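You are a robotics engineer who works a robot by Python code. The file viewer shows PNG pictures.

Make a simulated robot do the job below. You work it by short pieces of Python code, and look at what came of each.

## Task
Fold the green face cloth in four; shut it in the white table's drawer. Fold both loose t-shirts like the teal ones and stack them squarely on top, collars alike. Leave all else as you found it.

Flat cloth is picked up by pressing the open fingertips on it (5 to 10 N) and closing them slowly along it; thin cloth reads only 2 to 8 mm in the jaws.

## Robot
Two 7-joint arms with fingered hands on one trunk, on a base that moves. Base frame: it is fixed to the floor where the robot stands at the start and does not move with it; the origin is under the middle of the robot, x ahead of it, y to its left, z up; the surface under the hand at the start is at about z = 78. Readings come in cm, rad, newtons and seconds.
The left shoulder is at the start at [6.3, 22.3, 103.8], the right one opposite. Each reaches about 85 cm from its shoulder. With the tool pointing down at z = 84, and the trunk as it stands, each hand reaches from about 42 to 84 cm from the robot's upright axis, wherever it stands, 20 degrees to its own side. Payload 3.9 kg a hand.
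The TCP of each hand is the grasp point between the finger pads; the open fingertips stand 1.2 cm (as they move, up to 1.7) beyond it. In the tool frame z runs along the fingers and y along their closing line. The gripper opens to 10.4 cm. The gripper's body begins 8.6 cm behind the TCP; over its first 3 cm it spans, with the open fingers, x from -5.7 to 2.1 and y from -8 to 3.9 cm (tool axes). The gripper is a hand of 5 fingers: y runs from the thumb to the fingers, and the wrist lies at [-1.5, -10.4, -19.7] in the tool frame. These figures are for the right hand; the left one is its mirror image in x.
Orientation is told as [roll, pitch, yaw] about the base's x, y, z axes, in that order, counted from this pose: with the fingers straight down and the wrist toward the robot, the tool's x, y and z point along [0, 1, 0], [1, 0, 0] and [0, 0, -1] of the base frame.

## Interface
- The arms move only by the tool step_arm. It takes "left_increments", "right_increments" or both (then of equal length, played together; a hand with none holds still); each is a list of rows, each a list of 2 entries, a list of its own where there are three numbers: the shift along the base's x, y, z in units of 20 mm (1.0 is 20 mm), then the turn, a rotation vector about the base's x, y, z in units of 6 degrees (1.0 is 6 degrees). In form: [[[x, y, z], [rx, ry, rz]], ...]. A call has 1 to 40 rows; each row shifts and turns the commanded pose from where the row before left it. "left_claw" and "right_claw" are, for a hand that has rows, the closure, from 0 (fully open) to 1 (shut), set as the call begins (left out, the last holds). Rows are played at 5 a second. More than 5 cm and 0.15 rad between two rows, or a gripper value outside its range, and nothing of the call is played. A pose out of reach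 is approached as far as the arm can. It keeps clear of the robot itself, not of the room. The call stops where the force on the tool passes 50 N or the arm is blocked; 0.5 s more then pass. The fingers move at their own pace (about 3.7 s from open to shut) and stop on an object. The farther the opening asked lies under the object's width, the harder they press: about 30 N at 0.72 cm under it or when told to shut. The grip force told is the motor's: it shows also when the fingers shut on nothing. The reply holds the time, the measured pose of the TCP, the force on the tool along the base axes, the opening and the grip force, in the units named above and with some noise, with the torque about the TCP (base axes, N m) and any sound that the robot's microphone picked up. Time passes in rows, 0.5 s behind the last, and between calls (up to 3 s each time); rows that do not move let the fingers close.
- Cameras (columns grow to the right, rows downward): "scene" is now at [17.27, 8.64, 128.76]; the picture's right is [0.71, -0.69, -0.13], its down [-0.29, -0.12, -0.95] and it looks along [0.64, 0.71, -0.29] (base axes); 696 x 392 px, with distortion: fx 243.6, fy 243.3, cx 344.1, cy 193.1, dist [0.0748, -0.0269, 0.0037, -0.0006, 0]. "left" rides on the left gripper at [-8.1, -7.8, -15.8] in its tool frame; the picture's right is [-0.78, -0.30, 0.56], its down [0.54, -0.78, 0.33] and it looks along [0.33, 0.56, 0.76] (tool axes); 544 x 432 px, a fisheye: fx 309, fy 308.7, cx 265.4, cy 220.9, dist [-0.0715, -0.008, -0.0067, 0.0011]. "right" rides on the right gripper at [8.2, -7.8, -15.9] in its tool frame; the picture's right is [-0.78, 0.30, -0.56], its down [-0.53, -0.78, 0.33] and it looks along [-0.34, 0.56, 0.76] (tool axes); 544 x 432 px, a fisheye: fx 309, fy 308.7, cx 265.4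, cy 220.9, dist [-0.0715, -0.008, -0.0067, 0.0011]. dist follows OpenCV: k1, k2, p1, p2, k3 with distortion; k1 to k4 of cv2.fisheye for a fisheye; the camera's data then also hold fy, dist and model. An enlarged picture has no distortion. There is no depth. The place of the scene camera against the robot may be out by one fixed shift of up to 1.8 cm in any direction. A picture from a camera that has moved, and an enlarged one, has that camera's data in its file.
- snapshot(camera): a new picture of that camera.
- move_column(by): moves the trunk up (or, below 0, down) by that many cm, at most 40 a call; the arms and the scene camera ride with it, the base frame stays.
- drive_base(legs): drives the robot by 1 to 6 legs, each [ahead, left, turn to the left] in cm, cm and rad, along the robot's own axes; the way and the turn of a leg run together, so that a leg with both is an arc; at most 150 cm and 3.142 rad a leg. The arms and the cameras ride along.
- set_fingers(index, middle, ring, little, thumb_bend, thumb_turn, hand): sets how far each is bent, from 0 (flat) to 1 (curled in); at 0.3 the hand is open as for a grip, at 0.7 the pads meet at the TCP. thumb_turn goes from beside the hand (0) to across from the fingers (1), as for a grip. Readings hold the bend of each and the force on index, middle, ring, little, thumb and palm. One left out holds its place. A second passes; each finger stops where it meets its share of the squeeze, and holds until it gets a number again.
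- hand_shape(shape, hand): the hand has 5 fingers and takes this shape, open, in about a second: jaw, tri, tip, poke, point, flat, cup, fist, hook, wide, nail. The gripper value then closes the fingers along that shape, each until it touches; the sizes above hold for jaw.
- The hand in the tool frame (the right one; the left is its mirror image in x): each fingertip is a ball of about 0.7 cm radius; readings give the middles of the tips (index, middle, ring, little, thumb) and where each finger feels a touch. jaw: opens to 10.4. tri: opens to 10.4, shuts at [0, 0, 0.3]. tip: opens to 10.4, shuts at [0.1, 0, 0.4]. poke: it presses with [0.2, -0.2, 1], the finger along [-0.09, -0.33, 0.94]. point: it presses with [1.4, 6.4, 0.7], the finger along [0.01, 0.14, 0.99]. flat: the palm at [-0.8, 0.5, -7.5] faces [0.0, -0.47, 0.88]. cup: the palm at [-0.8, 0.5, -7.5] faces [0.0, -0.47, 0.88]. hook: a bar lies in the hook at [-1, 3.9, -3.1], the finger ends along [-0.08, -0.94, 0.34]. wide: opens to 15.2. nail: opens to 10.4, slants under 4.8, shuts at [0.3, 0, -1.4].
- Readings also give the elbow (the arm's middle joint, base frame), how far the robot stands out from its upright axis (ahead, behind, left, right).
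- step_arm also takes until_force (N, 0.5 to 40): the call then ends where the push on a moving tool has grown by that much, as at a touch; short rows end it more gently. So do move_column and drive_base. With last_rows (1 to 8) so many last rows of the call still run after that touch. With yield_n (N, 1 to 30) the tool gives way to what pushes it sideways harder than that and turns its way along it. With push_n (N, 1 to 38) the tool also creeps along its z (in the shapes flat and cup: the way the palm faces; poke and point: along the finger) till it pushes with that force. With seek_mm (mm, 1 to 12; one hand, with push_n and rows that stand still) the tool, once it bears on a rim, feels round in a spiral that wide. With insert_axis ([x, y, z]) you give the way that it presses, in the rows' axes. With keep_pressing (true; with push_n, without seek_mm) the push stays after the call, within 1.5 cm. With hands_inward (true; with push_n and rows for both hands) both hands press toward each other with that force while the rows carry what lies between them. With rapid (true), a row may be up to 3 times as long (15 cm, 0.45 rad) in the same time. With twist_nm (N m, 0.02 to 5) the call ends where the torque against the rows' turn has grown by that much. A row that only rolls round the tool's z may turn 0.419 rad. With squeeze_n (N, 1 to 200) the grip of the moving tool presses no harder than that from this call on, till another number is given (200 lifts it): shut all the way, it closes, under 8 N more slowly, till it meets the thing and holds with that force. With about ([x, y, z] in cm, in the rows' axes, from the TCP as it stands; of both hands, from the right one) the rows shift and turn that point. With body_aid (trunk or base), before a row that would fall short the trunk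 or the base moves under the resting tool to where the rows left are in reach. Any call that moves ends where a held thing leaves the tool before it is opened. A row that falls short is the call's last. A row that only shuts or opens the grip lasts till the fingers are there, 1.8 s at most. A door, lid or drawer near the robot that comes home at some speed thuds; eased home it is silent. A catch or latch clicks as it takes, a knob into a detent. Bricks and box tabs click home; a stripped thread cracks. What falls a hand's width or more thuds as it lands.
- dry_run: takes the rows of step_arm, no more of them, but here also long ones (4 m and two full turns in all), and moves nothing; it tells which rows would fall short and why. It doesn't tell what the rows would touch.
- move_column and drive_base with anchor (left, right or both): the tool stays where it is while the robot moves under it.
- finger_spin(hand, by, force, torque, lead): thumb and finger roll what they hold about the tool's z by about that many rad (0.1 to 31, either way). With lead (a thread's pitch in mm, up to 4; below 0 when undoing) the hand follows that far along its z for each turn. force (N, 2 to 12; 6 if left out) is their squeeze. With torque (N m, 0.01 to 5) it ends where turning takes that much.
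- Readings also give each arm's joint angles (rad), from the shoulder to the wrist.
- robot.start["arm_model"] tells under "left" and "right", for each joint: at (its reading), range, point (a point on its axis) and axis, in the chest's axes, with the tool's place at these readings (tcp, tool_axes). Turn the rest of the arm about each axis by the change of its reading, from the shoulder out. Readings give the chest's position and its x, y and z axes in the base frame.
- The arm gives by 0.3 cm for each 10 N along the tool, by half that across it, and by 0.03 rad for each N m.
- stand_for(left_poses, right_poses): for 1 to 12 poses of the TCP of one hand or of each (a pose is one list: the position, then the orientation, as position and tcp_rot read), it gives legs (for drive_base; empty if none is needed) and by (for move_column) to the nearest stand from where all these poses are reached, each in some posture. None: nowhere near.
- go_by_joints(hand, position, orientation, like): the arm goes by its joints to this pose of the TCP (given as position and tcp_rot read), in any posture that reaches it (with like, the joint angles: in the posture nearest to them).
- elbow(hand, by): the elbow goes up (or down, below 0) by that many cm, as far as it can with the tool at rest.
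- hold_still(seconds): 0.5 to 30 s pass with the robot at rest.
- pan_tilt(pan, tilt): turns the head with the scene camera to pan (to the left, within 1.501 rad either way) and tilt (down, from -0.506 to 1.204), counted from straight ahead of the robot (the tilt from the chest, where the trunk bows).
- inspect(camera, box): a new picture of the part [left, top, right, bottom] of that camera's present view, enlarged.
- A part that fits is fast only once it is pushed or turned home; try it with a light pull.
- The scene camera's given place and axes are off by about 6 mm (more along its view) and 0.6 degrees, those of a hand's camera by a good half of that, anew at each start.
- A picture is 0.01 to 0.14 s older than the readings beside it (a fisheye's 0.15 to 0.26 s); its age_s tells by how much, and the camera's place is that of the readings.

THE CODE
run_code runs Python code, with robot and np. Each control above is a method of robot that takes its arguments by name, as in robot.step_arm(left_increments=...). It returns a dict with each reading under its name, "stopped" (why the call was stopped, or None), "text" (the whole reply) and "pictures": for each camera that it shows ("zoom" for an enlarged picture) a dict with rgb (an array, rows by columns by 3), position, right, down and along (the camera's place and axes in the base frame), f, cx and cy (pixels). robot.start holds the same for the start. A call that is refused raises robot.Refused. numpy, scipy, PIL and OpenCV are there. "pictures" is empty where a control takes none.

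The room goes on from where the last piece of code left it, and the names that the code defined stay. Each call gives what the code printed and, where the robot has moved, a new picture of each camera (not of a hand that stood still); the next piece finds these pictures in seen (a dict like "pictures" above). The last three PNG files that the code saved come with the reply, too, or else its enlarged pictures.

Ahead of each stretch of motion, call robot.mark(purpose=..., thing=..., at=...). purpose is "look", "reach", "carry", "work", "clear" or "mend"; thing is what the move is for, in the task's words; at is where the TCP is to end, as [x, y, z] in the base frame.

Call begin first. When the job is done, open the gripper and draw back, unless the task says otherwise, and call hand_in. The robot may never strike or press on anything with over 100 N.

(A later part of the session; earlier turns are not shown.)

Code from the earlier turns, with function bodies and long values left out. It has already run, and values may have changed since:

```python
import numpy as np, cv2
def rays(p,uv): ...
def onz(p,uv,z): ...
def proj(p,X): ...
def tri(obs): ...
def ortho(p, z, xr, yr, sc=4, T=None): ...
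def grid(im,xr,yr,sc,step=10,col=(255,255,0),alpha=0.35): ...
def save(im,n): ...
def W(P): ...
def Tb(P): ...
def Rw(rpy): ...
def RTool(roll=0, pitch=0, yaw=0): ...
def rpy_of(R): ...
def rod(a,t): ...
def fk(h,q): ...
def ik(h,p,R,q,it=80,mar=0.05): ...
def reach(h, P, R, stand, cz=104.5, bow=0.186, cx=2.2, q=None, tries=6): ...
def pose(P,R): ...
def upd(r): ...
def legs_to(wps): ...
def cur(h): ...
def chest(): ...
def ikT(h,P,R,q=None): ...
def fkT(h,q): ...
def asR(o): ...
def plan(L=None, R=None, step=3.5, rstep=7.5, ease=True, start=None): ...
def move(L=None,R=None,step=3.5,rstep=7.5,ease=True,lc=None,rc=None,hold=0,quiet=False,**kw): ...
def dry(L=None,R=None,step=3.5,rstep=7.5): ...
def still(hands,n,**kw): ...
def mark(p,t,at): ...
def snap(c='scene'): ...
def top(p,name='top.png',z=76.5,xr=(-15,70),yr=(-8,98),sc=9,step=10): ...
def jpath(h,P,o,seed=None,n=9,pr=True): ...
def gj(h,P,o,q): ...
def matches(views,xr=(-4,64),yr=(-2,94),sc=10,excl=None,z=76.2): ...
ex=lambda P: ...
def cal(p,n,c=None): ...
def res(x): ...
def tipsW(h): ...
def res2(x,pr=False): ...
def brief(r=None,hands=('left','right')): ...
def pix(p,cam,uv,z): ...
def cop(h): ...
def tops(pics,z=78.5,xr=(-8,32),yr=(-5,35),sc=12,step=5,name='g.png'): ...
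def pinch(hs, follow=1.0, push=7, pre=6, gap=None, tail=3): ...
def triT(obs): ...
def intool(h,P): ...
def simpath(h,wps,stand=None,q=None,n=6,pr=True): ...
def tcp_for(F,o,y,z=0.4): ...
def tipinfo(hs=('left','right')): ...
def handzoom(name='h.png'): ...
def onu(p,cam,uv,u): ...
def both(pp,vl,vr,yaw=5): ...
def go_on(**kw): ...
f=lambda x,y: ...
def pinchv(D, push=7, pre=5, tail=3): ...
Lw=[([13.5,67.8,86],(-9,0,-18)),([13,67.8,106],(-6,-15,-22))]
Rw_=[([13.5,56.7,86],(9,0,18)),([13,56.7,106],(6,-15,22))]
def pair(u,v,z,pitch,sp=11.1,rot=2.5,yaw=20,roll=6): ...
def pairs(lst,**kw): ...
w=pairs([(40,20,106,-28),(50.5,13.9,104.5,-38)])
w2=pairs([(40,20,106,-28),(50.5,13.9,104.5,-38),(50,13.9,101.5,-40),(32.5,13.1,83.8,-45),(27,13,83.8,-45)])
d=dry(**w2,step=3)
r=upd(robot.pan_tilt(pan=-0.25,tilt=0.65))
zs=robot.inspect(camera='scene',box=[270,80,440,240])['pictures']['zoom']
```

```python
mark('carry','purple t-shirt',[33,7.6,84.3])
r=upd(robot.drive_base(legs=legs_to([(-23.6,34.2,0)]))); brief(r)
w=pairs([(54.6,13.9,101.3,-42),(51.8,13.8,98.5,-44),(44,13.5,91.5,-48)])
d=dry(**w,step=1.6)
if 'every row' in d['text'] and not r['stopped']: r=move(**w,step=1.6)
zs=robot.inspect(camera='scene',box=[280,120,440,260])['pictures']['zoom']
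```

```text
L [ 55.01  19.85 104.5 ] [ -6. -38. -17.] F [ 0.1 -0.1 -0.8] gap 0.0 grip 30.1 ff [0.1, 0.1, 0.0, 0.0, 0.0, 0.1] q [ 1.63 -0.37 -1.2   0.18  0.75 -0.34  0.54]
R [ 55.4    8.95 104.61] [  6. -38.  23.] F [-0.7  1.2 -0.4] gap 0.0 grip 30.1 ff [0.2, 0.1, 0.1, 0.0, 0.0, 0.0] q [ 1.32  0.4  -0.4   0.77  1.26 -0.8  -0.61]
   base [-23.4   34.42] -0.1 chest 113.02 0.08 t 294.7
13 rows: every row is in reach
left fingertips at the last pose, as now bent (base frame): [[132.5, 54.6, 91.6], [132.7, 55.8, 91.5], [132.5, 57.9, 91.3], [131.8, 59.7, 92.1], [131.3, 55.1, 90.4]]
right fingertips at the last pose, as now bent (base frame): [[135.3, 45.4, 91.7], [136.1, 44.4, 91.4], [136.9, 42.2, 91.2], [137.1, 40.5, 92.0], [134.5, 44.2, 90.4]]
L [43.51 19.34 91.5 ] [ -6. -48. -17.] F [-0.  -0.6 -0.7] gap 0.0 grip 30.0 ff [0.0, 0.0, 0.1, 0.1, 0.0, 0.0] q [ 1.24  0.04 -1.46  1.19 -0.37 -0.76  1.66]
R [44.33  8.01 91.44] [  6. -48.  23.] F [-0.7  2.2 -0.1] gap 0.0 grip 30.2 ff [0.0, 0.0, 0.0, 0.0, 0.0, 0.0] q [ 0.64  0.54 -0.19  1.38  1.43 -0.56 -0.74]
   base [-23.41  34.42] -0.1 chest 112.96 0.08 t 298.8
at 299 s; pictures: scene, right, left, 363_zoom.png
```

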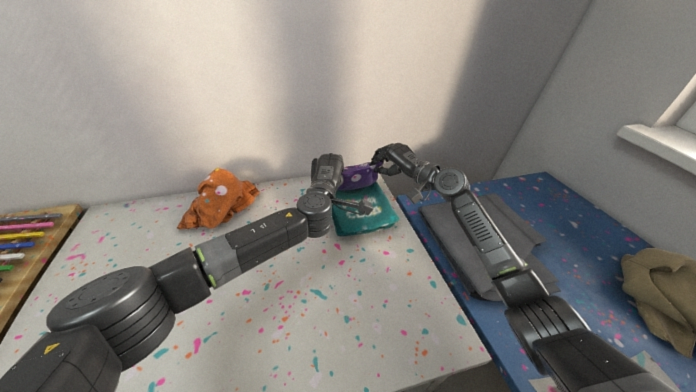

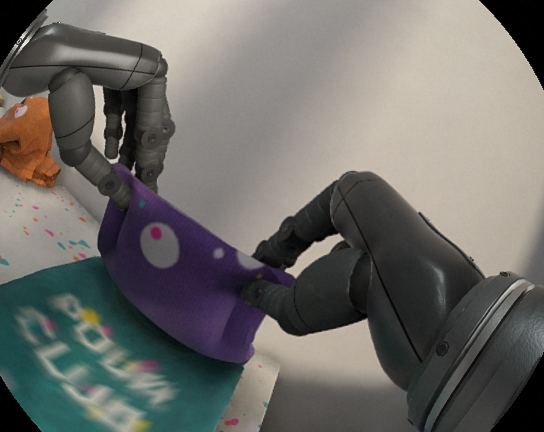

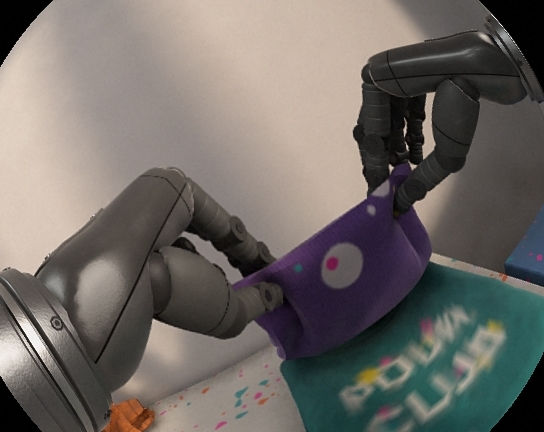

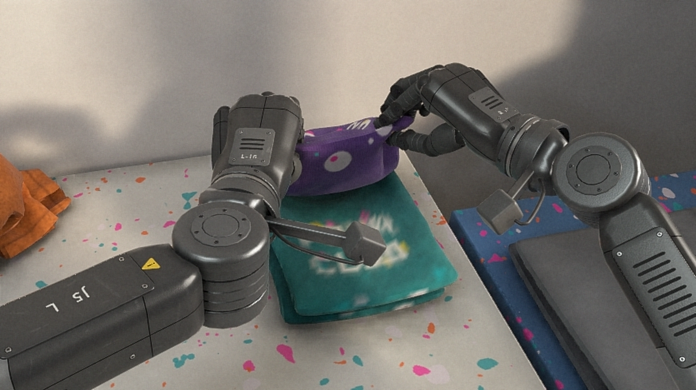

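```python
w=pairs([(37.5,13.25,86.3,-48),(33.3,13.05,83.7,-47)])
d=dry(**w,step=1.4)
if 'every row' in d['text']: r=move(**w,step=1.4)
zs=robot.inspect(camera='scene',box=[300,150,430,260])['pictures']['zoom']
zl,zr=handzoom()
tops([('scene',zs)],z=83,xr=(22,60),yr=(-3,30),sc=16,step=5)
```

```text
11 rows: every row is in reach
left fingertips at the last pose, as now bent (base frame): [[122.5, 51.7, 83.9], [122.6, 52.9, 83.7], [122.4, 55.0, 83.5], [121.8, 56.8, 84.3], [121.2, 52.2, 82.6]]
right fingertips at the last pose, as now bent (base frame): [[124.9, 42.7, 83.9], [125.7, 41.7, 83.7], [126.4, 39.5, 83.4], [126.7, 37.8, 84.3], [124.1, 41.5, 82.8]]
right_touch [None, None, None, None, [0.59, -1.34, 1.3]]
L [33.07 18.59 83.99] [ -6. -47. -17.] F [ 2.2 -0.3  4. ] gap 0.0 grip 30.4 ff [0.1, 0.0, 0.0, 0.0, 0.1, 0.0] q [ 1.03  0.09 -1.54  1.44 -0.56 -0.99  1.7 ]
R [33.49  7.48 83.93] [  6. -47.  22.] F [0.7 1.5 3.6] gap 0.0 grip 29.7 ff [0.1, 0.0, 0.0, 0.1, 0.8, 0.0] q [ 0.21  0.58 -0.05  1.66  1.57 -0.48 -0.89]
   base [-23.41  34.43] -0.1 chest 112.98 0.079 t 301.5
at 302 s; pictures: scene, right, left, h.png, g.png
```

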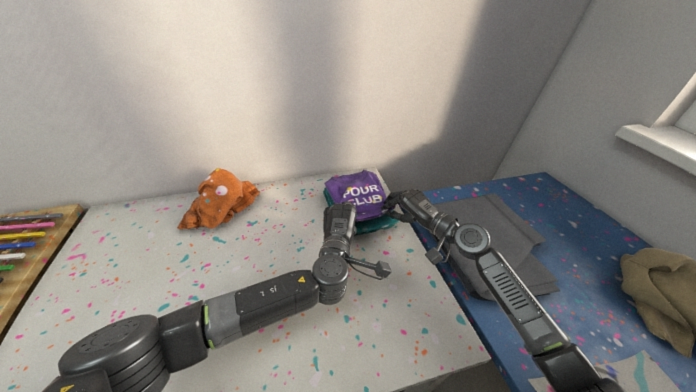

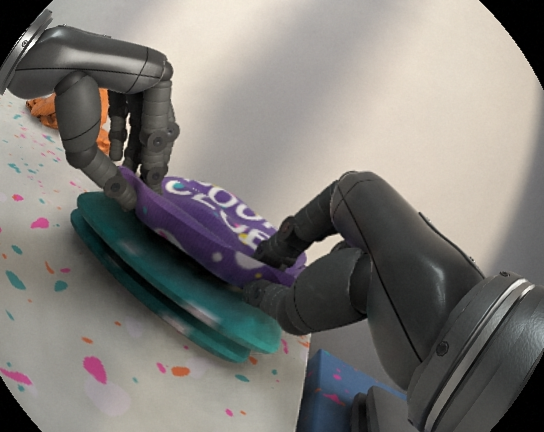

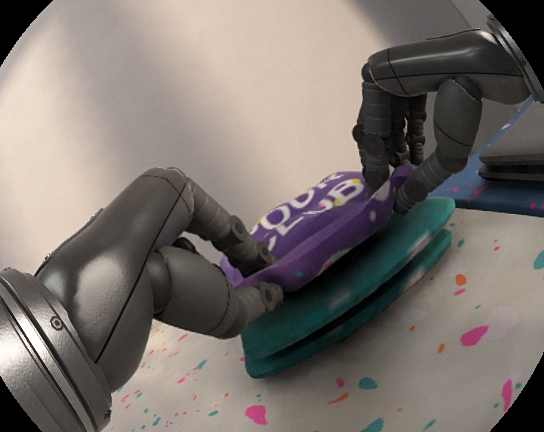

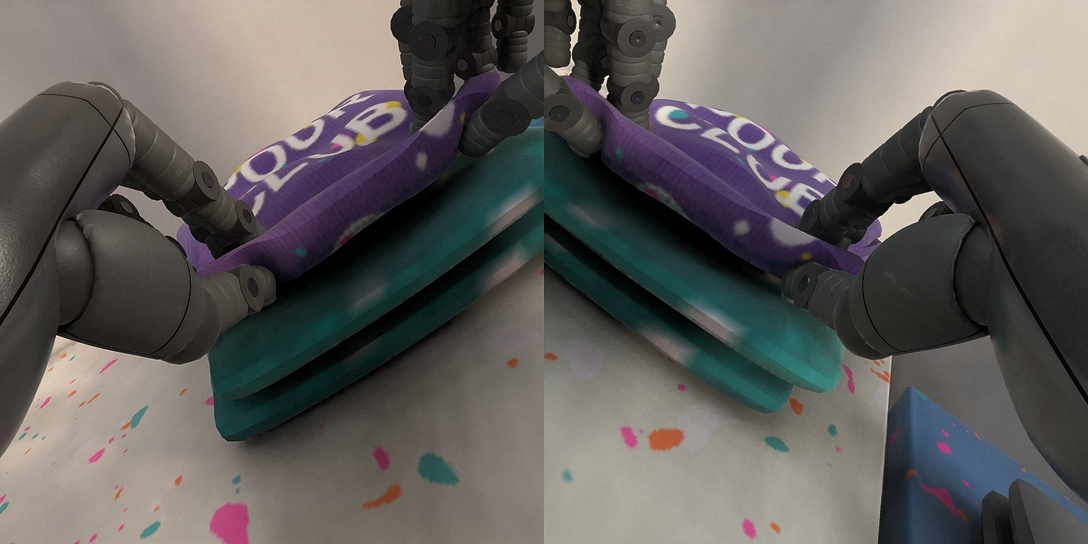

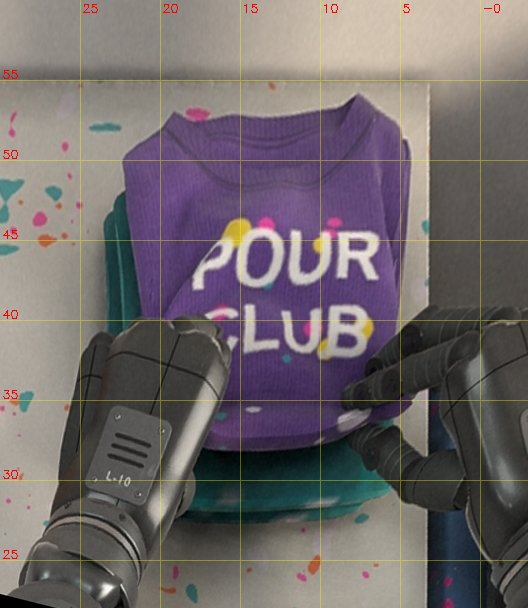

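```python
r=move(**pairs([(32.5,13.1,84.3,-47)]),step=0.5,ease=False,quiet=True)
mark('clear','purple t-shirt',[22,7,88])
r=move(**pairs([(32.3,13.1,85.0,-47)]),step=0.2,ease=False,lc=0.78,rc=0.78,hold=1,quiet=True)
w=pairs([(30,13,84.9,-47),(26.5,13,84.9,-47)])
w['L']+= [([22,27,89],(0,-35,-20))]; w['R']+=[([22,4,89],(0,-35,22))]
r=go_on(**w,step=1.6)
zs=robot.inspect(camera='scene',box=[300,150,430,260])['pictures']['zoom']
tops([('scene',zs)],z=83,xr=(22,60),yr=(-3,30),sc=16,step=5)
```

```text
L [22.01 27.03 88.98] [ -0. -35. -20.] F [ 0.3  0.  -0.4] gap 2.04 grip 0.2 ff [0.0, 0.0, 0.0, 0.0, 0.1, 0.0] q [ 1.06  0.33 -1.5   2.09 -0.2  -1.41  1.36]
R [22.03  3.98 89.01] [  0. -35.  22.] F [-0.2  1.3 -0.2] gap 2.23 grip 0.0 ff [0.0, 0.0, 0.0, 0.0, 0.0, 0.1] q [-0.15  0.74  0.26  2.18  1.05 -0.7  -0.2 ]
   base [-23.41  34.42] -0.1 chest 113.05 0.078 t 308.9
at 309 s; pictures: scene, right, left, g.png
```

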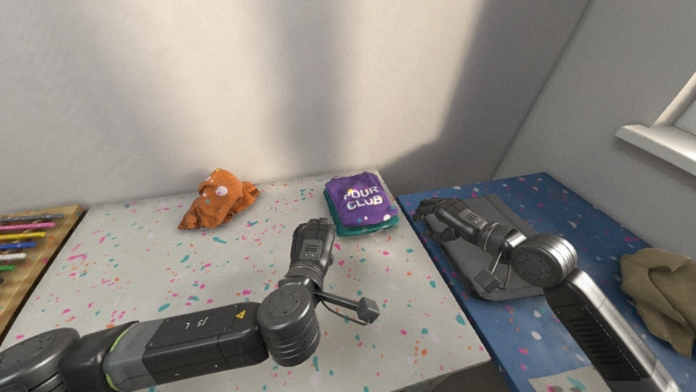

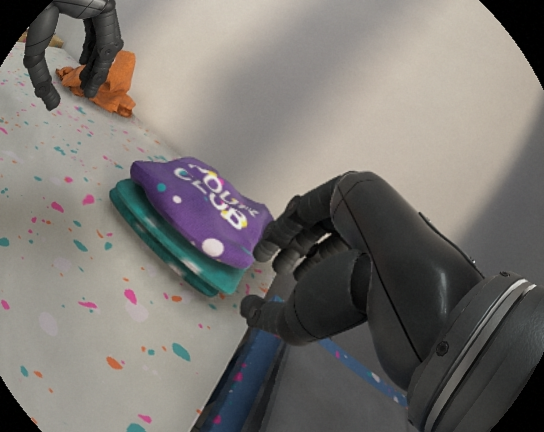

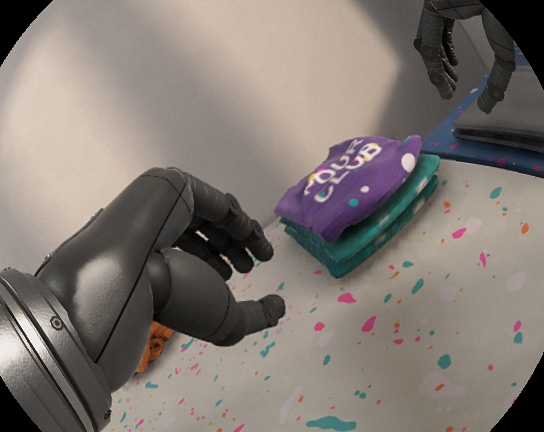

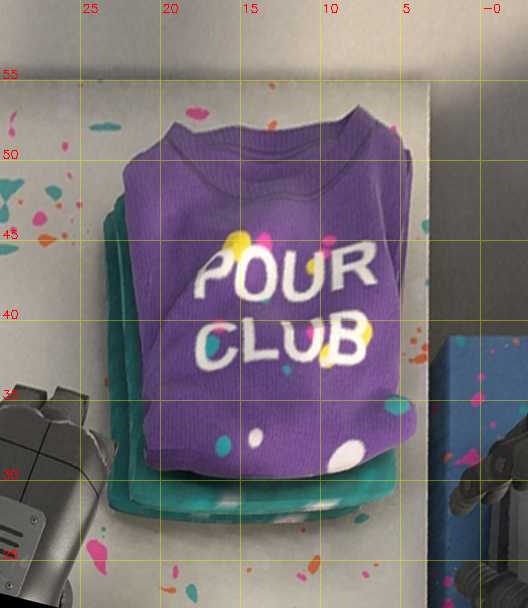

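```python
zr=robot.inspect(camera='right',box=[100,135,290,310])['pictures']['zoom']
zl=robot.inspect(camera='left',box=[265,115,455,290])['pictures']['zoom']
save(np.hstack([zl['rgb'],zr['rgb']]),'h.png'); save(zs['rgb'],'s.png')
zo=robot.inspect(camera='scene',box=[165,160,275,240])['pictures']['zoom']; save(zo['rgb'],'o.png')
```

```text
at 309 s; pictures: h.png, s.png, o.png
```

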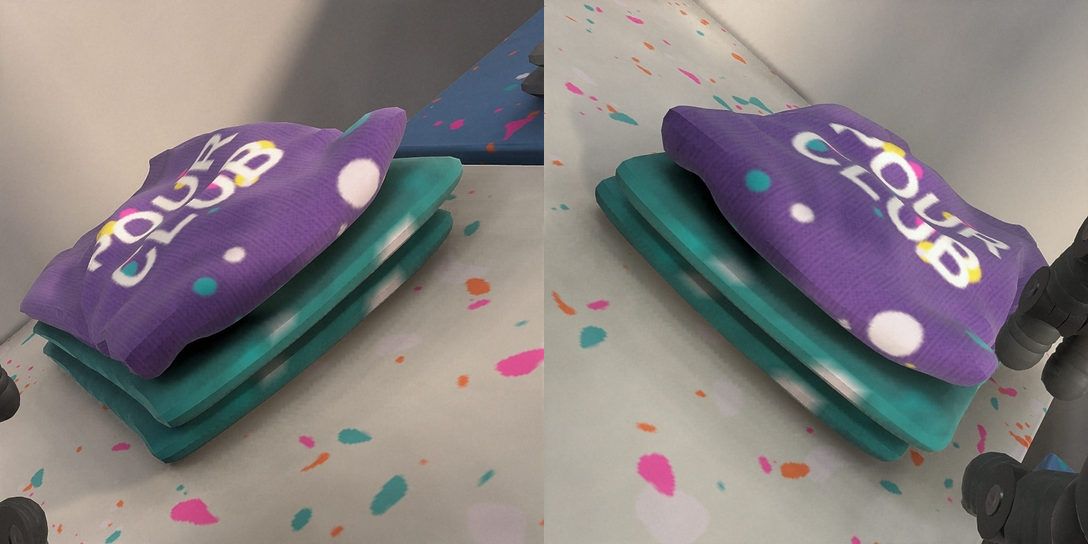

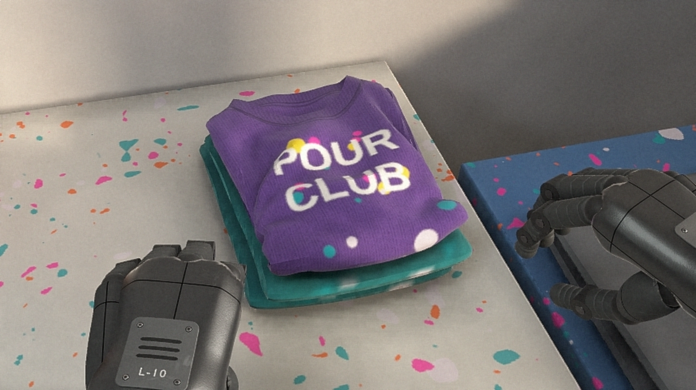

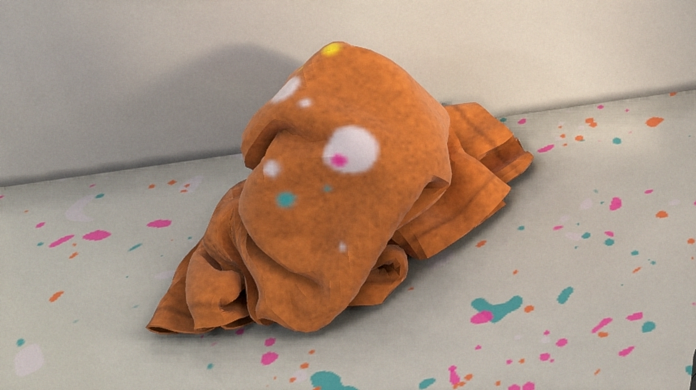

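```python
print('hump',triT([('scene',zs,(295,145)),('left',zl,(108,235)),('right',zr,(345,152))]))
print('dot',triT([('scene',zs,(329,251)),('left',zl,(205,286)),('right',zr,(213,181))]))
print('dot',triT([('scene',zs,(426,240)),('left',zl,(358,184)),('right',zr,(351,333))]))
mark('reach','orange t-shirt',[40,42,95])
r=upd(robot.drive_base(legs=legs_to([(-23.5,55,0)]))); brief(r)
Lw=[([36,70,97],(0,-5,-35))]; Rw_=[([42,38,96],(0,-8,35))]
d=dry(L=Lw,R=Rw_)
if 'every row' in d['text']: r=move(L=Lw,R=Rw_,lc=0.5,rc=0.5)
r=upd(robot.pan_tilt(pan=0,tilt=0.65))
zo=robot.inspect(camera='scene',box=[305,160,405,240])['pictures']['zoom']
```

```text
hump (array([41.95, 16.3 , 85.51]), array([2.2, 3.9, 1.9]))
dot (array([30.86, 16.74, 84.55]), array([2.3, 4.7, 2.1]))
dot (array([31.1 ,  8.75, 83.46]), array([2.7, 5.2, 2.5]))
L [21.97 47.31 88.91] [ -0. -35. -20.] F [ 0.2  0.2 -0.5] gap 2.04 grip 0.1 ff [0.1, 0.1, 0.0, 0.1, 0.1, 0.0] q [ 1.06  0.33 -1.5   2.09 -0.2  -1.41  1.36]
R [22.08 24.19 88.94] [ -0. -35.  22.] F [-0.4  1.5 -0.2] gap 2.23 grip 0.0 ff [0.1, 0.1, 0.1, 0.1, 0.1, 0.0] q [-0.15  0.75  0.26  2.17  1.05 -0.7  -0.2 ]
   base [-24.01  54.63] 0.0 chest 113.05 0.077 t 311.2
9 rows: every row is in reach
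left fingertips at the last pose, as now bent (base frame): [[115.3, 102.0, 96.8], [116.0, 103.6, 96.8], [116.7, 105.0, 97.2], [117.4, 106.5, 98.4], [112.2, 104.0, 96.5]]
right fingertips at the last pose, as now bent (base frame): [[127.3, 75.1, 95.9], [128.6, 73.9, 95.9], [129.8, 72.7, 96.3], [130.8, 71.8, 97.6], [125.1, 71.8, 95.4]]
L [35.96 70.   96.89] [ -0.  -5. -35.] F [ 0.2 -0.  -0.5] gap 4.91 grip 0.0 ff [0.0, 0.0, 0.0, 0.1, 0.0, 0.0] q [ 1.56  0.76 -1.35  1.58  1.36 -1.01  0.23]
R [42.   38.03 95.96] [-0. -8. 35.] F [-0.   0.9 -0.6] gap 5.04 grip 0.1 ff [0.0, 0.0, 0.0, 0.0, 0.1, 0.1] q [ 1.14  0.41 -0.52  1.31  0.93 -1.35 -0.18]
   base [-24.01  54.63] 0.0 chest 113.01 0.08 t 314.2
at 315 s; pictures: scene, right, left, 383_zoom.png
```

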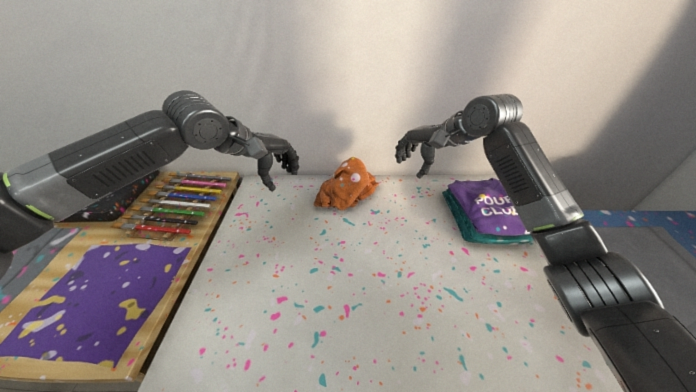

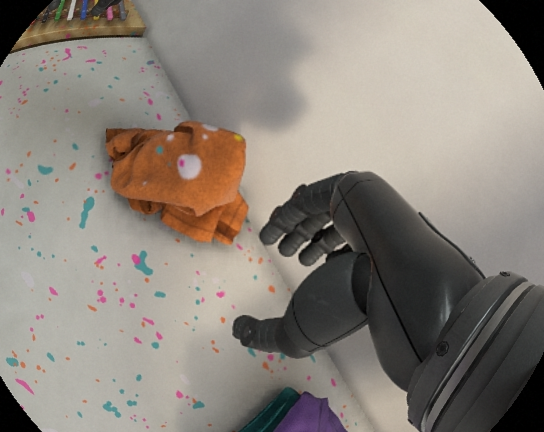

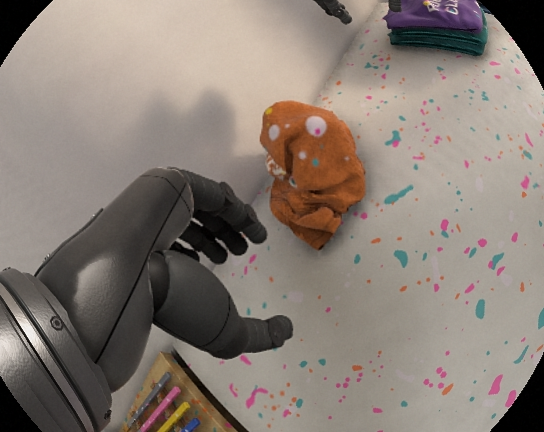

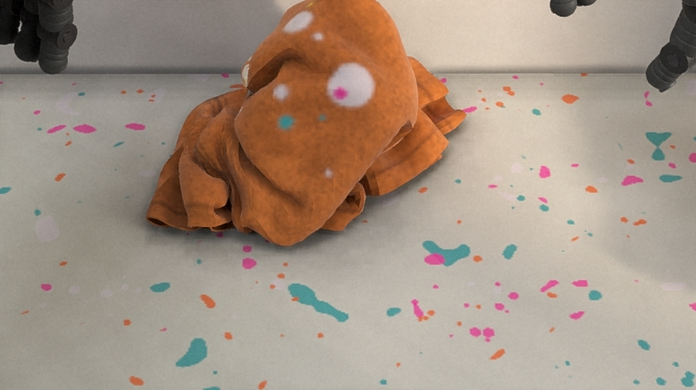

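```python
zr=robot.inspect(camera='right',box=[115,150,260,260])['pictures']['zoom']
zr2=robot.inspect(camera='right',box=[160,175,255,255])['pictures']['zoom']
zl=robot.inspect(camera='left',box=[245,95,385,255])['pictures']['zoom']
```

```text
at 315 s; pictures: 385_zoom.png, 386_zoom.png, 387_zoom.png
```

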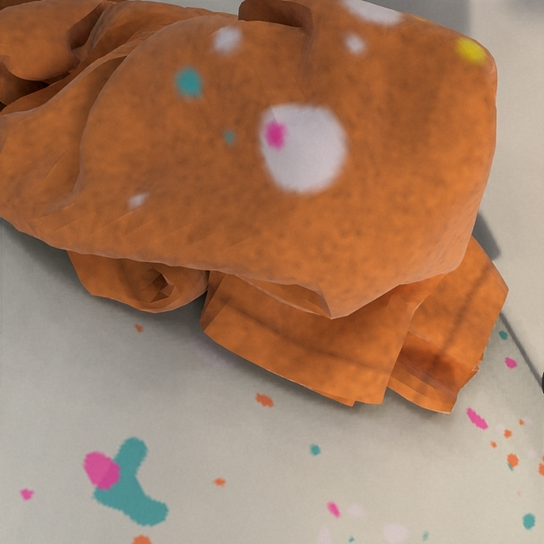

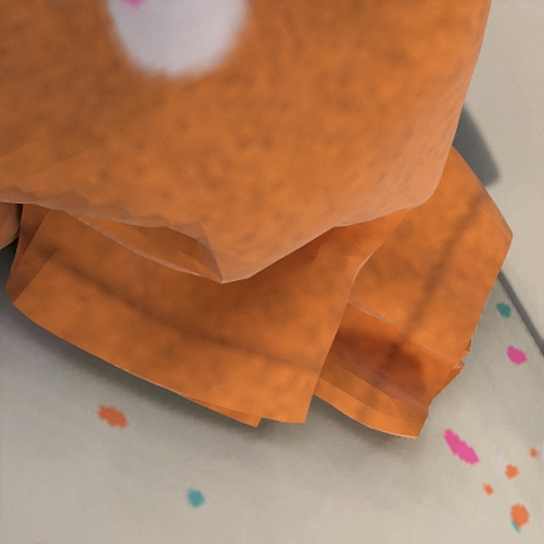

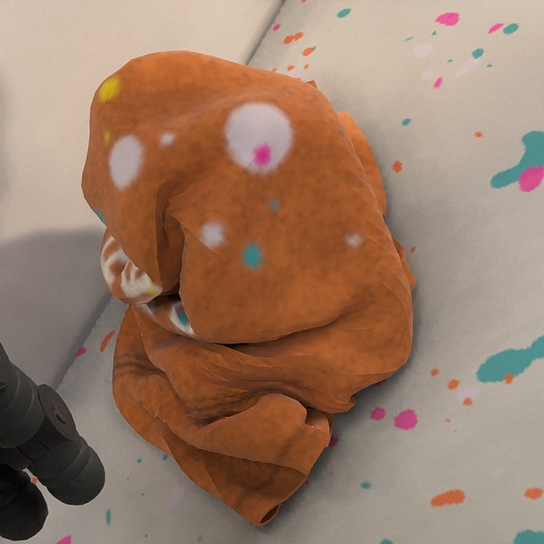

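```python
zrA=zr; zrB=zr2; zoA=zo; zlA=zl
print('hem a',triT([('right',zr2,(305,421)),('scene',zo,(449,141))]))
print('hem b',triT([('right',zr2,(14,303)),('scene',zo,(380,197))]))
print('hem c',triT([('right',zr2,(418,437)),('scene',zo,(467,112))]))
print('roll',triT([('right',zr,(158,285)),('scene',zo,(358,197))]))
print('dot',triT([('right',zr,(275,134)),('scene',zo,(340,94)),('left',zl,(262,155))]))
Rw_=[([43,42,85.5],(0,-35,35))]
d=dry(R=Rw_)
mark('reach','orange t-shirt',[43,42,85.5])
if 'every row' in d['text']: r=move(R=Rw_,step=2.5)
p=snap('right'); c=proj(cal(p,'right'),W([52,52,81]))[0]; print(c)
zr=robot.inspect(camera='right',box=[int(c[0])-75,int(c[1])-75,int(c[0])+75,int(c[1])+75])['pictures']['zoom']
```

```text
hem a (array([52.56, 44.38, 78.81]), array([1. , 0.4]))
hem b (array([47.63, 49.48, 78.26]), array([4.1, 1.3]))
hem c (array([54.95, 42.86, 79.34]), array([2.5, 0.9]))
roll (array([46.06, 51.07, 79.78]), array([2.5, 1.3]))
dot (array([48.46, 52.37, 86.35]), array([2.9, 2.1, 1.6]))
5 rows: every row is in reach
right fingertips at the last pose, as now bent (base frame): [[128.2, 79.9, 87.1], [129.4, 78.7, 87.1], [130.5, 77.4, 87.4], [131.3, 76.1, 88.6], [124.8, 75.4, 83.4]]
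R [43.01 41.99 85.53] [ -0. -35.  35.] F [-0.6  1.  -0.3] gap 5.04 grip 0.0 ff [0.0, 0.0, 0.1, 0.0, 0.0, 0.0] q [ 0.71  0.38 -0.41  1.39  1.03 -0.66 -0.47]
   base [-24.01  54.63] 0.0 chest 113.01 0.08 t 317.0
[204.66 216.69]
at 317 s; pictures: scene, right, 391_zoom.png
```

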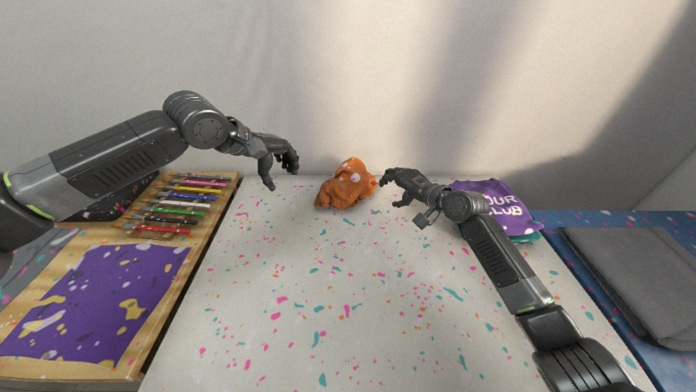

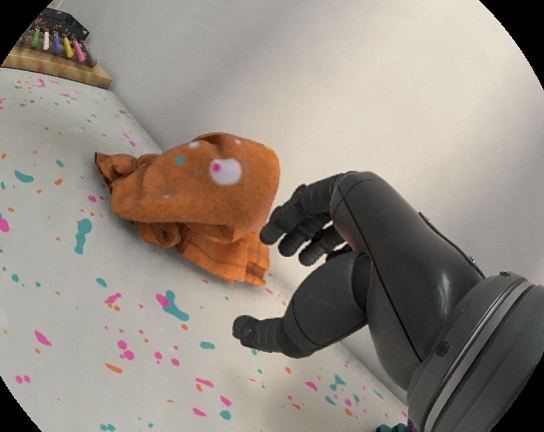

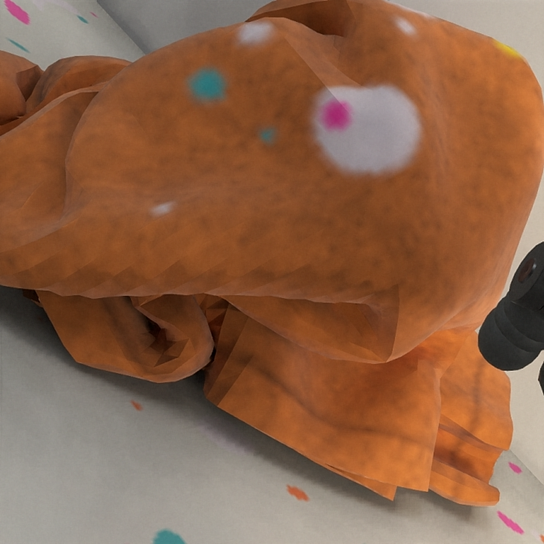

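```python
o=(-7,-11,45)
Rw_=[([49.5,46,83],o),([50.9,47.4,80.2],o)]
d=dry(R=Rw_+[([52,48.5,79.3],o)],step=1.8)
mark('reach','orange t-shirt',[50.9,47.4,80.2])
if 'every row' in d['text']:
    r=move(R=Rw_,step=1.8,rc=0.66)
    print(Tb(tipsW('right'))[[0,1,2,4]])
zr=robot.inspect(camera='right',box=[130,130,400,400])['pictures']['zoom']
```

```text
9 rows: right hand would fall short: row 8, 9 (row 8: the arm is stretched; short by 0.5 cm and 0.0 rad; the last pose is in reach with the trunk moved by -10.0 cm; with body_aid the robot looks for a place from which the rows are in reach)
right fingertips at the last pose, as now bent (base frame): [[135.4, 88.7, 79.5], [136.8, 87.7, 79.7], [138.1, 86.7, 80.3], [139.2, 86.1, 81.7], [132.3, 82.8, 78.4]]
at 317 s; pictures: scene, 394_zoom.png
```

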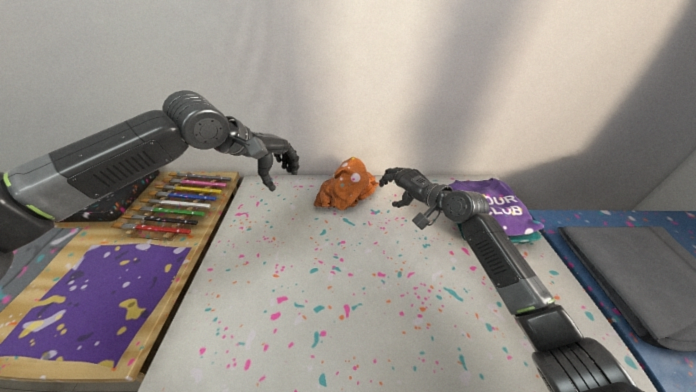

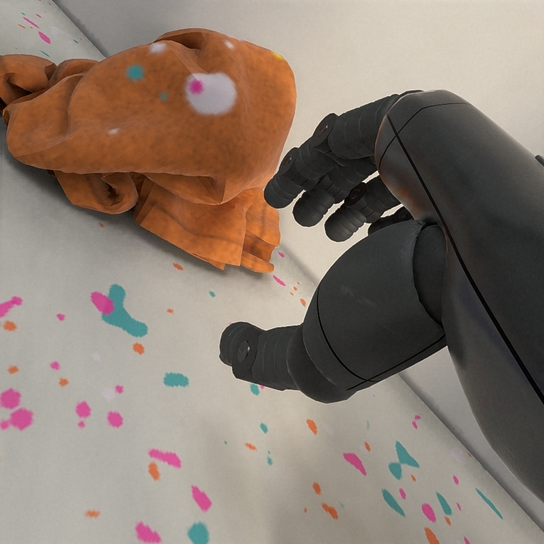

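```python
o=(-7,-15,40)
Rw_=[([49.5,46,83],o),([50.8,47.4,80.3],o)]
d=dry(R=Rw_+[([51.3,47.8,79.3],o)],step=1.8)
if 'every row' in d['text']:
    r=move(R=Rw_,step=1.8,rc=0.66)
    print(Tb(tipsW('right'))[[0,1,2,4]])
zr=robot.inspect(camera='right',box=[130,130,400,400])['pictures']['zoom']
```

```text
8 rows: every row is in reach
right fingertips at the last pose, as now bent (base frame): [[135.1, 87.7, 79.7], [136.4, 86.6, 79.9], [137.6, 85.5, 80.5], [138.5, 84.7, 81.9], [131.5, 82.2, 78.1]]
R [50.77 47.44 80.28] [ -7. -15.  40.] F [-0.4  0.6  0.6] gap 3.53 grip 0.0 ff [0.0, 0.0, 0.0, 0.0, 0.1, 0.0] q [ 1.14  0.07 -0.58  0.62  0.9  -0.73 -0.61]
   base [-24.01  54.63] 0.0 chest 113.01 0.08 t 319.3
[[52.28 49.42 80.43]
 [53.47 48.14 80.71]
 [54.32 46.82 81.2 ]
 [48.98 45.92 79.37]]
at 320 s; pictures: scene, right, 398_zoom.png
```

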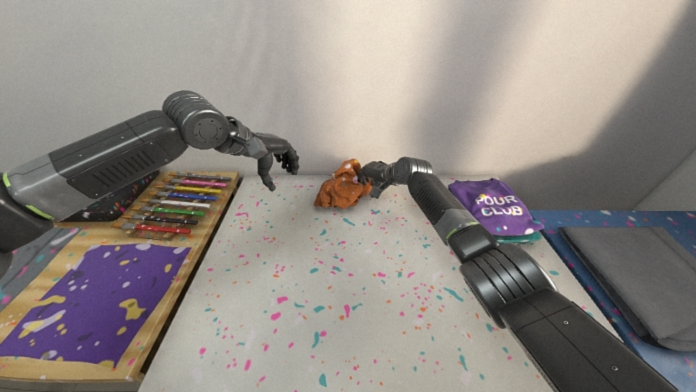

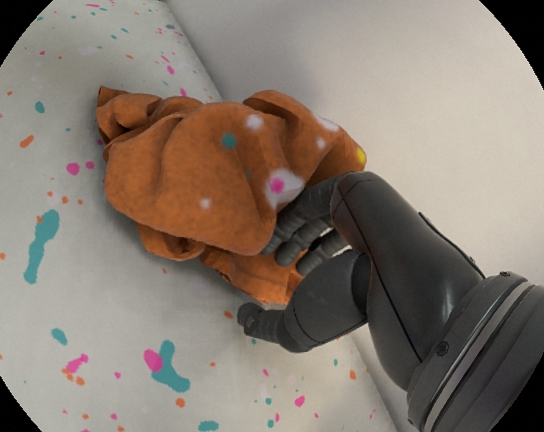

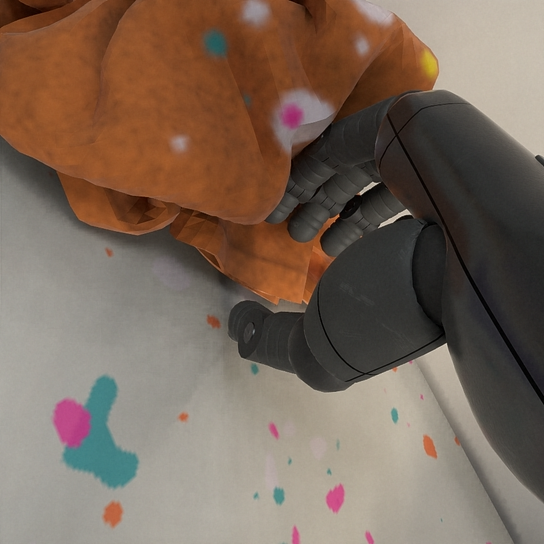

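```python
r=move(R=[([50.9,47.5,79.6],(-5,-9,40))],step=0.5,rstep=3,ease=False)
r=pinchv({'right':[0.2,0.2,0]},push=7,pre=4)
mark('work','orange t-shirt',[44,45,92])
r=move(R=[([49.5,46.5,84],(-3,-20,40)),([43,45,92],(0,-35,35))],step=2)
tipinfo(['right'])
zr=robot.inspect(camera='right',box=[80,130,400,432])['pictures']['zoom']
zl=robot.inspect(camera='left',box=[245,0,445,230])['pictures']['zoom']
```

```text
right_touch [None, None, None, None, [0.38, -2.9, 1.22]]
R [51.   47.55 79.67] [-5. -9. 40.] F [ 0.1 -0.   3. ] gap 3.57 grip 0.1 ff [0.0, 0.0, 0.0, 0.0, 0.3, 0.0] q [ 1.3  -0.04 -0.56  0.26  0.97 -0.74 -0.78]
   base [-24.01  54.63] 0.0 chest 113.01 0.08 t 322.7
pressed [('right', array([51.04, 47.55, 79.66]), array([-0.64, -0.79, -6.2 ]))]
right hand out of reach, approached as far as the arm can row 2 (row 2: the arm is stretched; short by 0.0 cm and 0.0 rad)
R [50.99 47.69 79.49] [-6. -9. 40.] F [ 0.7 -0.8  5.6] gap 0.0 grip 29.7 ff [0.0, 0.0, 0.0, 0.0, 0.0, 0.0] q [ 1.35 -0.07 -0.55  0.13  1.03 -0.7  -0.87]
   base [-24.01  54.63] 0.0 chest 113.12 0.079 t 326.4
right tips [[0.58, 0.37, 0.51], [-1.26, 0.0, 0.29], [-0.09, -0.62, 0.23]] thumb-idx/mid [1.23 1.33]
R [42.95 44.83 91.73] [  0. -35.  35.] F [-0.4  0.9 -0.3] gap 0.0 grip 29.3 ff [0.0, 0.0, 0.0, 0.0, 0.1, 0.1] q [ 0.8   0.37 -0.46  1.49  0.88 -0.76 -0.24]
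   base [-24.01  54.63] 0.0 chest 113.14 0.078 t 328.8
right tips [[0.71, 0.29, 0.42], [-1.27, 0.01, 0.46], [-0.19, -0.22, 0.21]] thumb-idx/mid [1.06 1.13]
at 329 s; pictures: scene, right, 404_zoom.png, 405_zoom.png
```

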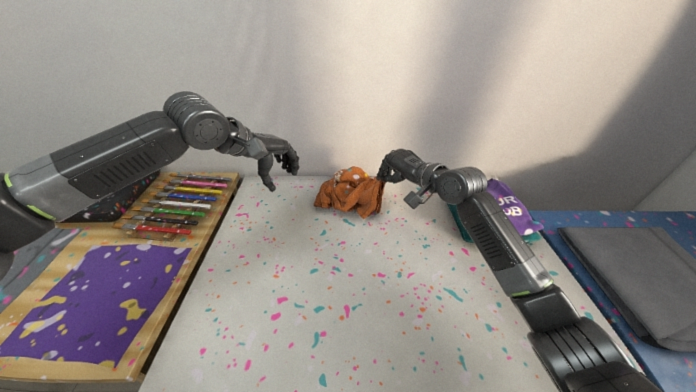

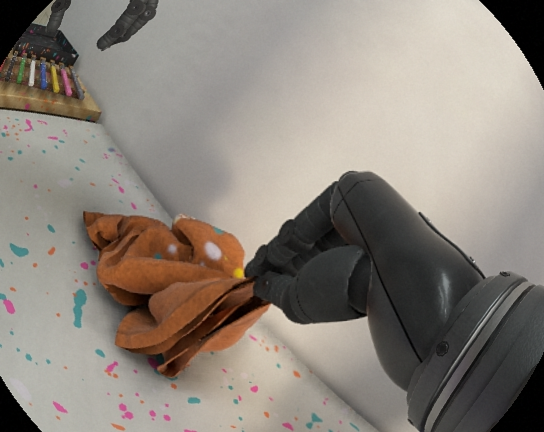

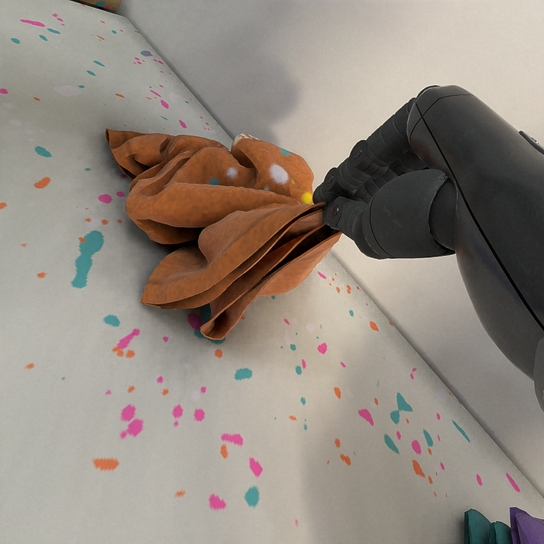

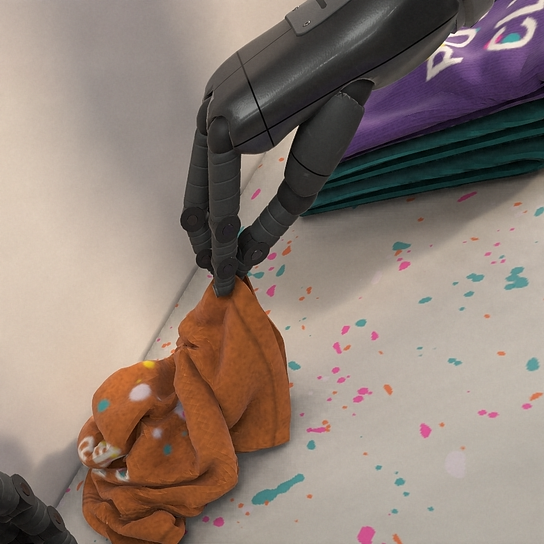

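```python
Rw_=[([36,47,106],(0,-42,30)),([27,48,125],(0,-50,25))]
Lw=[([28,74,100],(0,-25,-45)),([20,72,106],(0,-45,-55))]
d=dry(R=Rw_,L=Lw,step=2.0)
mark('work','orange t-shirt',[27,48,125])
if 'every row' in d['text']: r=move(R=Rw_,L=Lw,step=2.0)
tipinfo(['right'])
zs=robot.inspect(camera='scene',box=[280,20,480,290])['pictures']['zoom']
```

```text
20 rows: every row is in reach
left fingertips at the last pose, as now bent (base frame): [[99.4, 99.6, 108.1], [100.5, 100.9, 108.1], [101.4, 102.2, 108.4], [102.0, 103.9, 109.4], [96.3, 103.3, 103.5]]
right fingertips at the last pose, as now bent (base frame): [[109.7, 80.7, 125.0], [110.9, 79.1, 124.8], [111.5, 77.7, 125.0], [111.6, 76.0, 125.9], [109.9, 79.7, 124.7]]
L [ 20.    71.93 106.03] [ -0. -45. -55.] F [ 0.2  0.2 -0.4] gap 4.91 grip 0.1 ff [0.0, 0.0, 0.1, 0.0, 0.0, 0.1] q [ 1.08  1.42 -0.97  2.2   2.28 -0.31 -0.75]
R [ 26.98  47.97 125.05] [  1. -50.  25.] F [-0.6  1.7 -0.6] gap 0.0 grip 30.3 ff [0.0, 0.1, 0.2, 0.0, 0.0, 0.1] q [ 1.24  0.24 -0.33  2.16  0.5  -1.56  0.43]
   base [-24.01  54.63] 0.0 chest 113.14 0.077 t 334.6
right tips [[0.71, 0.29, 0.42], [-1.29, 0.15, 0.41], [-0.19, -0.22, 0.21]] thumb-idx/mid [1.06 1.18]
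at 335 s; pictures: scene, right, left, 409_zoom.png
```

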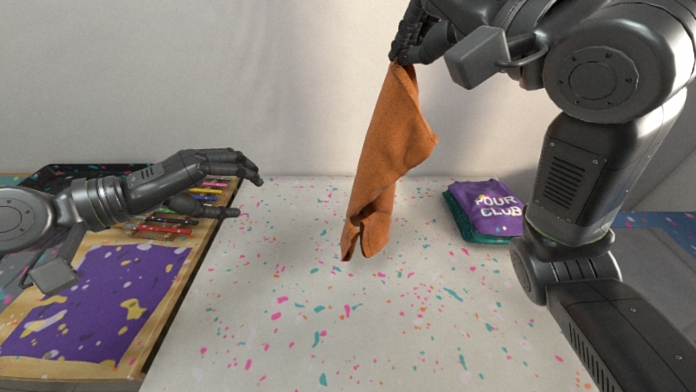

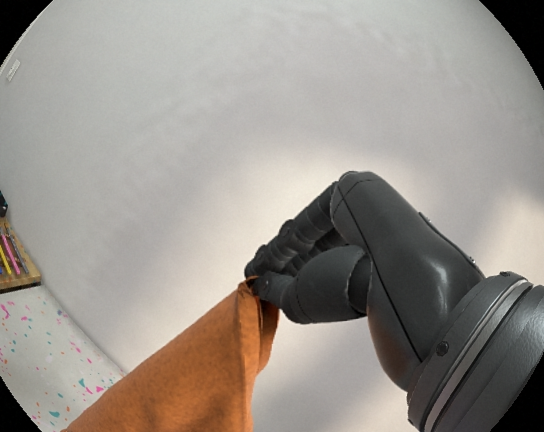

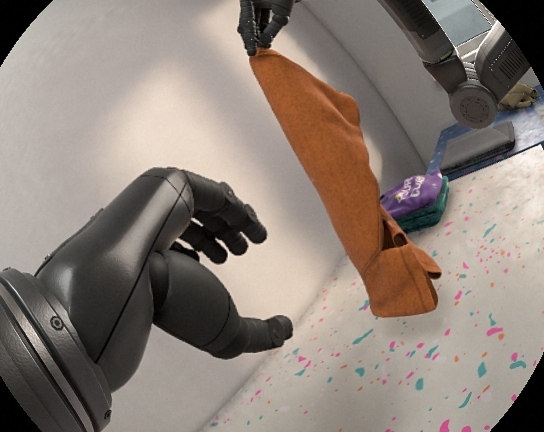

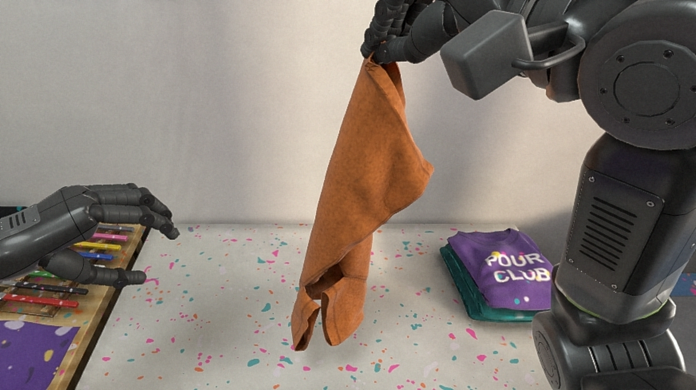

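```python
za=robot.inspect(camera='scene',box=[340,50,470,180])['pictures']['zoom']
zb=robot.inspect(camera='scene',box=[310,160,440,275])['pictures']['zoom']
zl=robot.inspect(camera='left',box=[235,30,405,200])['pictures']['zoom']
zl2=robot.inspect(camera='left',box=[320,180,470,330])['pictures']['zoom']
zr=robot.inspect(camera='right',box=[150,250,330,430])['pictures']['zoom']
save(np.hstack([za['rgb'],zb['rgb']]),'a.png'); save(np.hstack([zl['rgb'],zl2['rgb']]),'b.png'); save(zr['rgb'],'c.png')
```

```text
at 336 s; pictures: a.png, b.png, c.png
```

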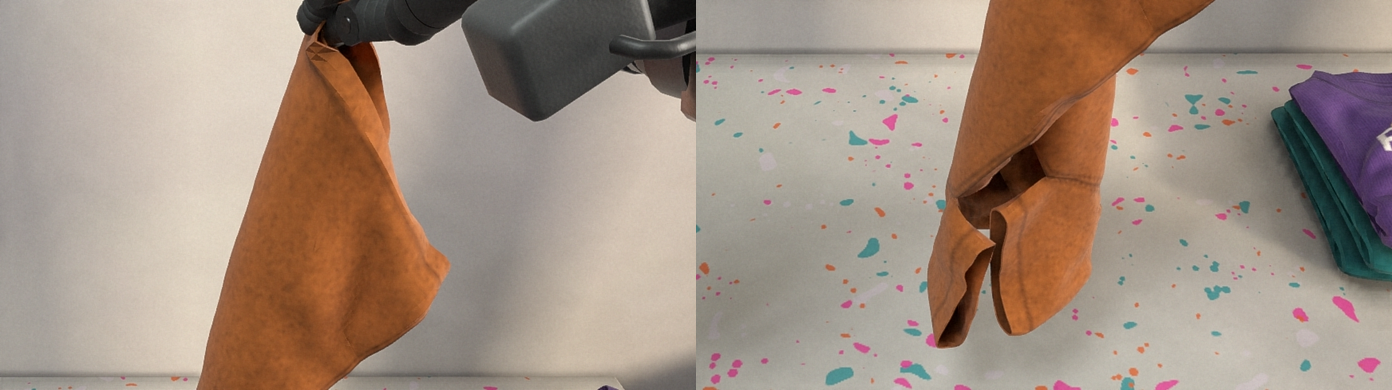

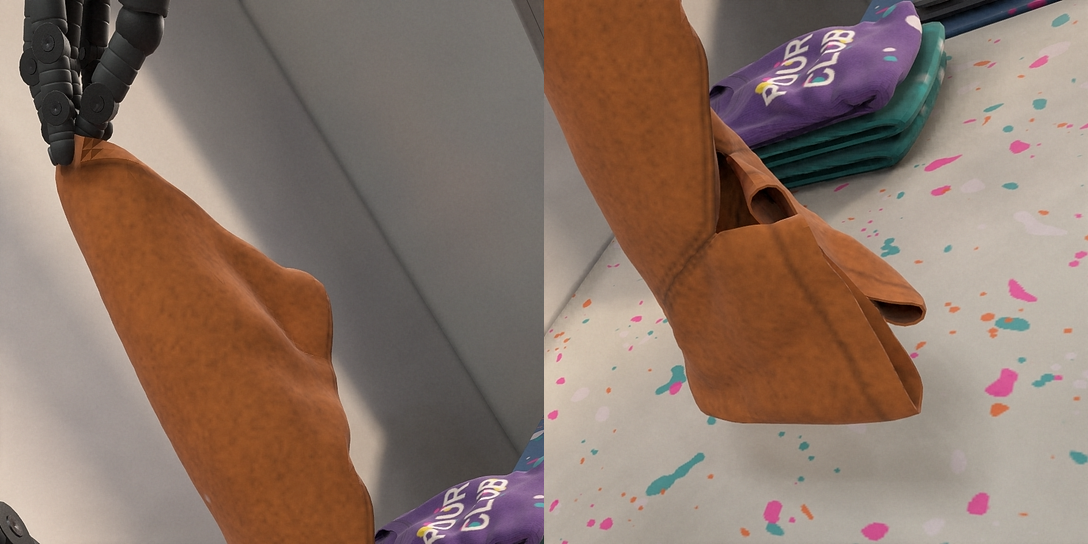

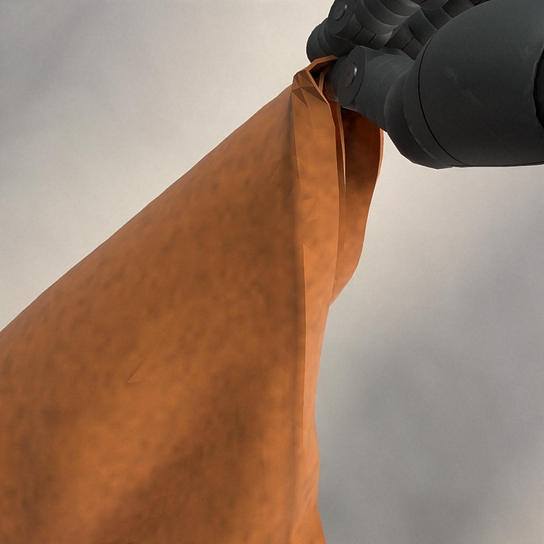

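```python
def epi(camA,pA,uv,camB,pB,im,ds=np.arange(10,90,2.0),col=(0,255,255),lab=True):
    a=cal(pA,camA); d=rays(a,uv)[0]; d/=np.linalg.norm(d); X=a['position']+ds[:,None]*d; q=proj(cal(pB,camB),X)
    for i,(x,y) in enumerate(q):
        if 0<=x<im.shape[1] and 0<=y<im.shape[0]:
            cv2.circle(im,(int(x),int(y)),2,col,-1)
            if lab: cv2.putText(im,'%g'%ds[i],(int(x)+3,int(y)-3),0,0.35,col,1)
    return Tb(X)
im=zl['rgb'].copy()
X1=epi('scene',za,(449,265),'left',zl,im); X2=epi('scene',za,(420,320),'left',zl,im,col=(255,255,0)); X3=epi('scene',za,(395,180),'left',zl,im,col=(0,255,0))
save(im,'a.png')
im2=seen['right']['rgb'].copy(); epi('scene',za,(449,265),'right',seen['right'],im2); save(im2,'b.png')
print(triT([('scene',za,(449,265)),('left',zl,(318,280))]))
```

```text
(array([ 25.14,  39.93, 112.58]), array([13.4, 12.4]))
at 336 s; pictures: a.png, b.png
```

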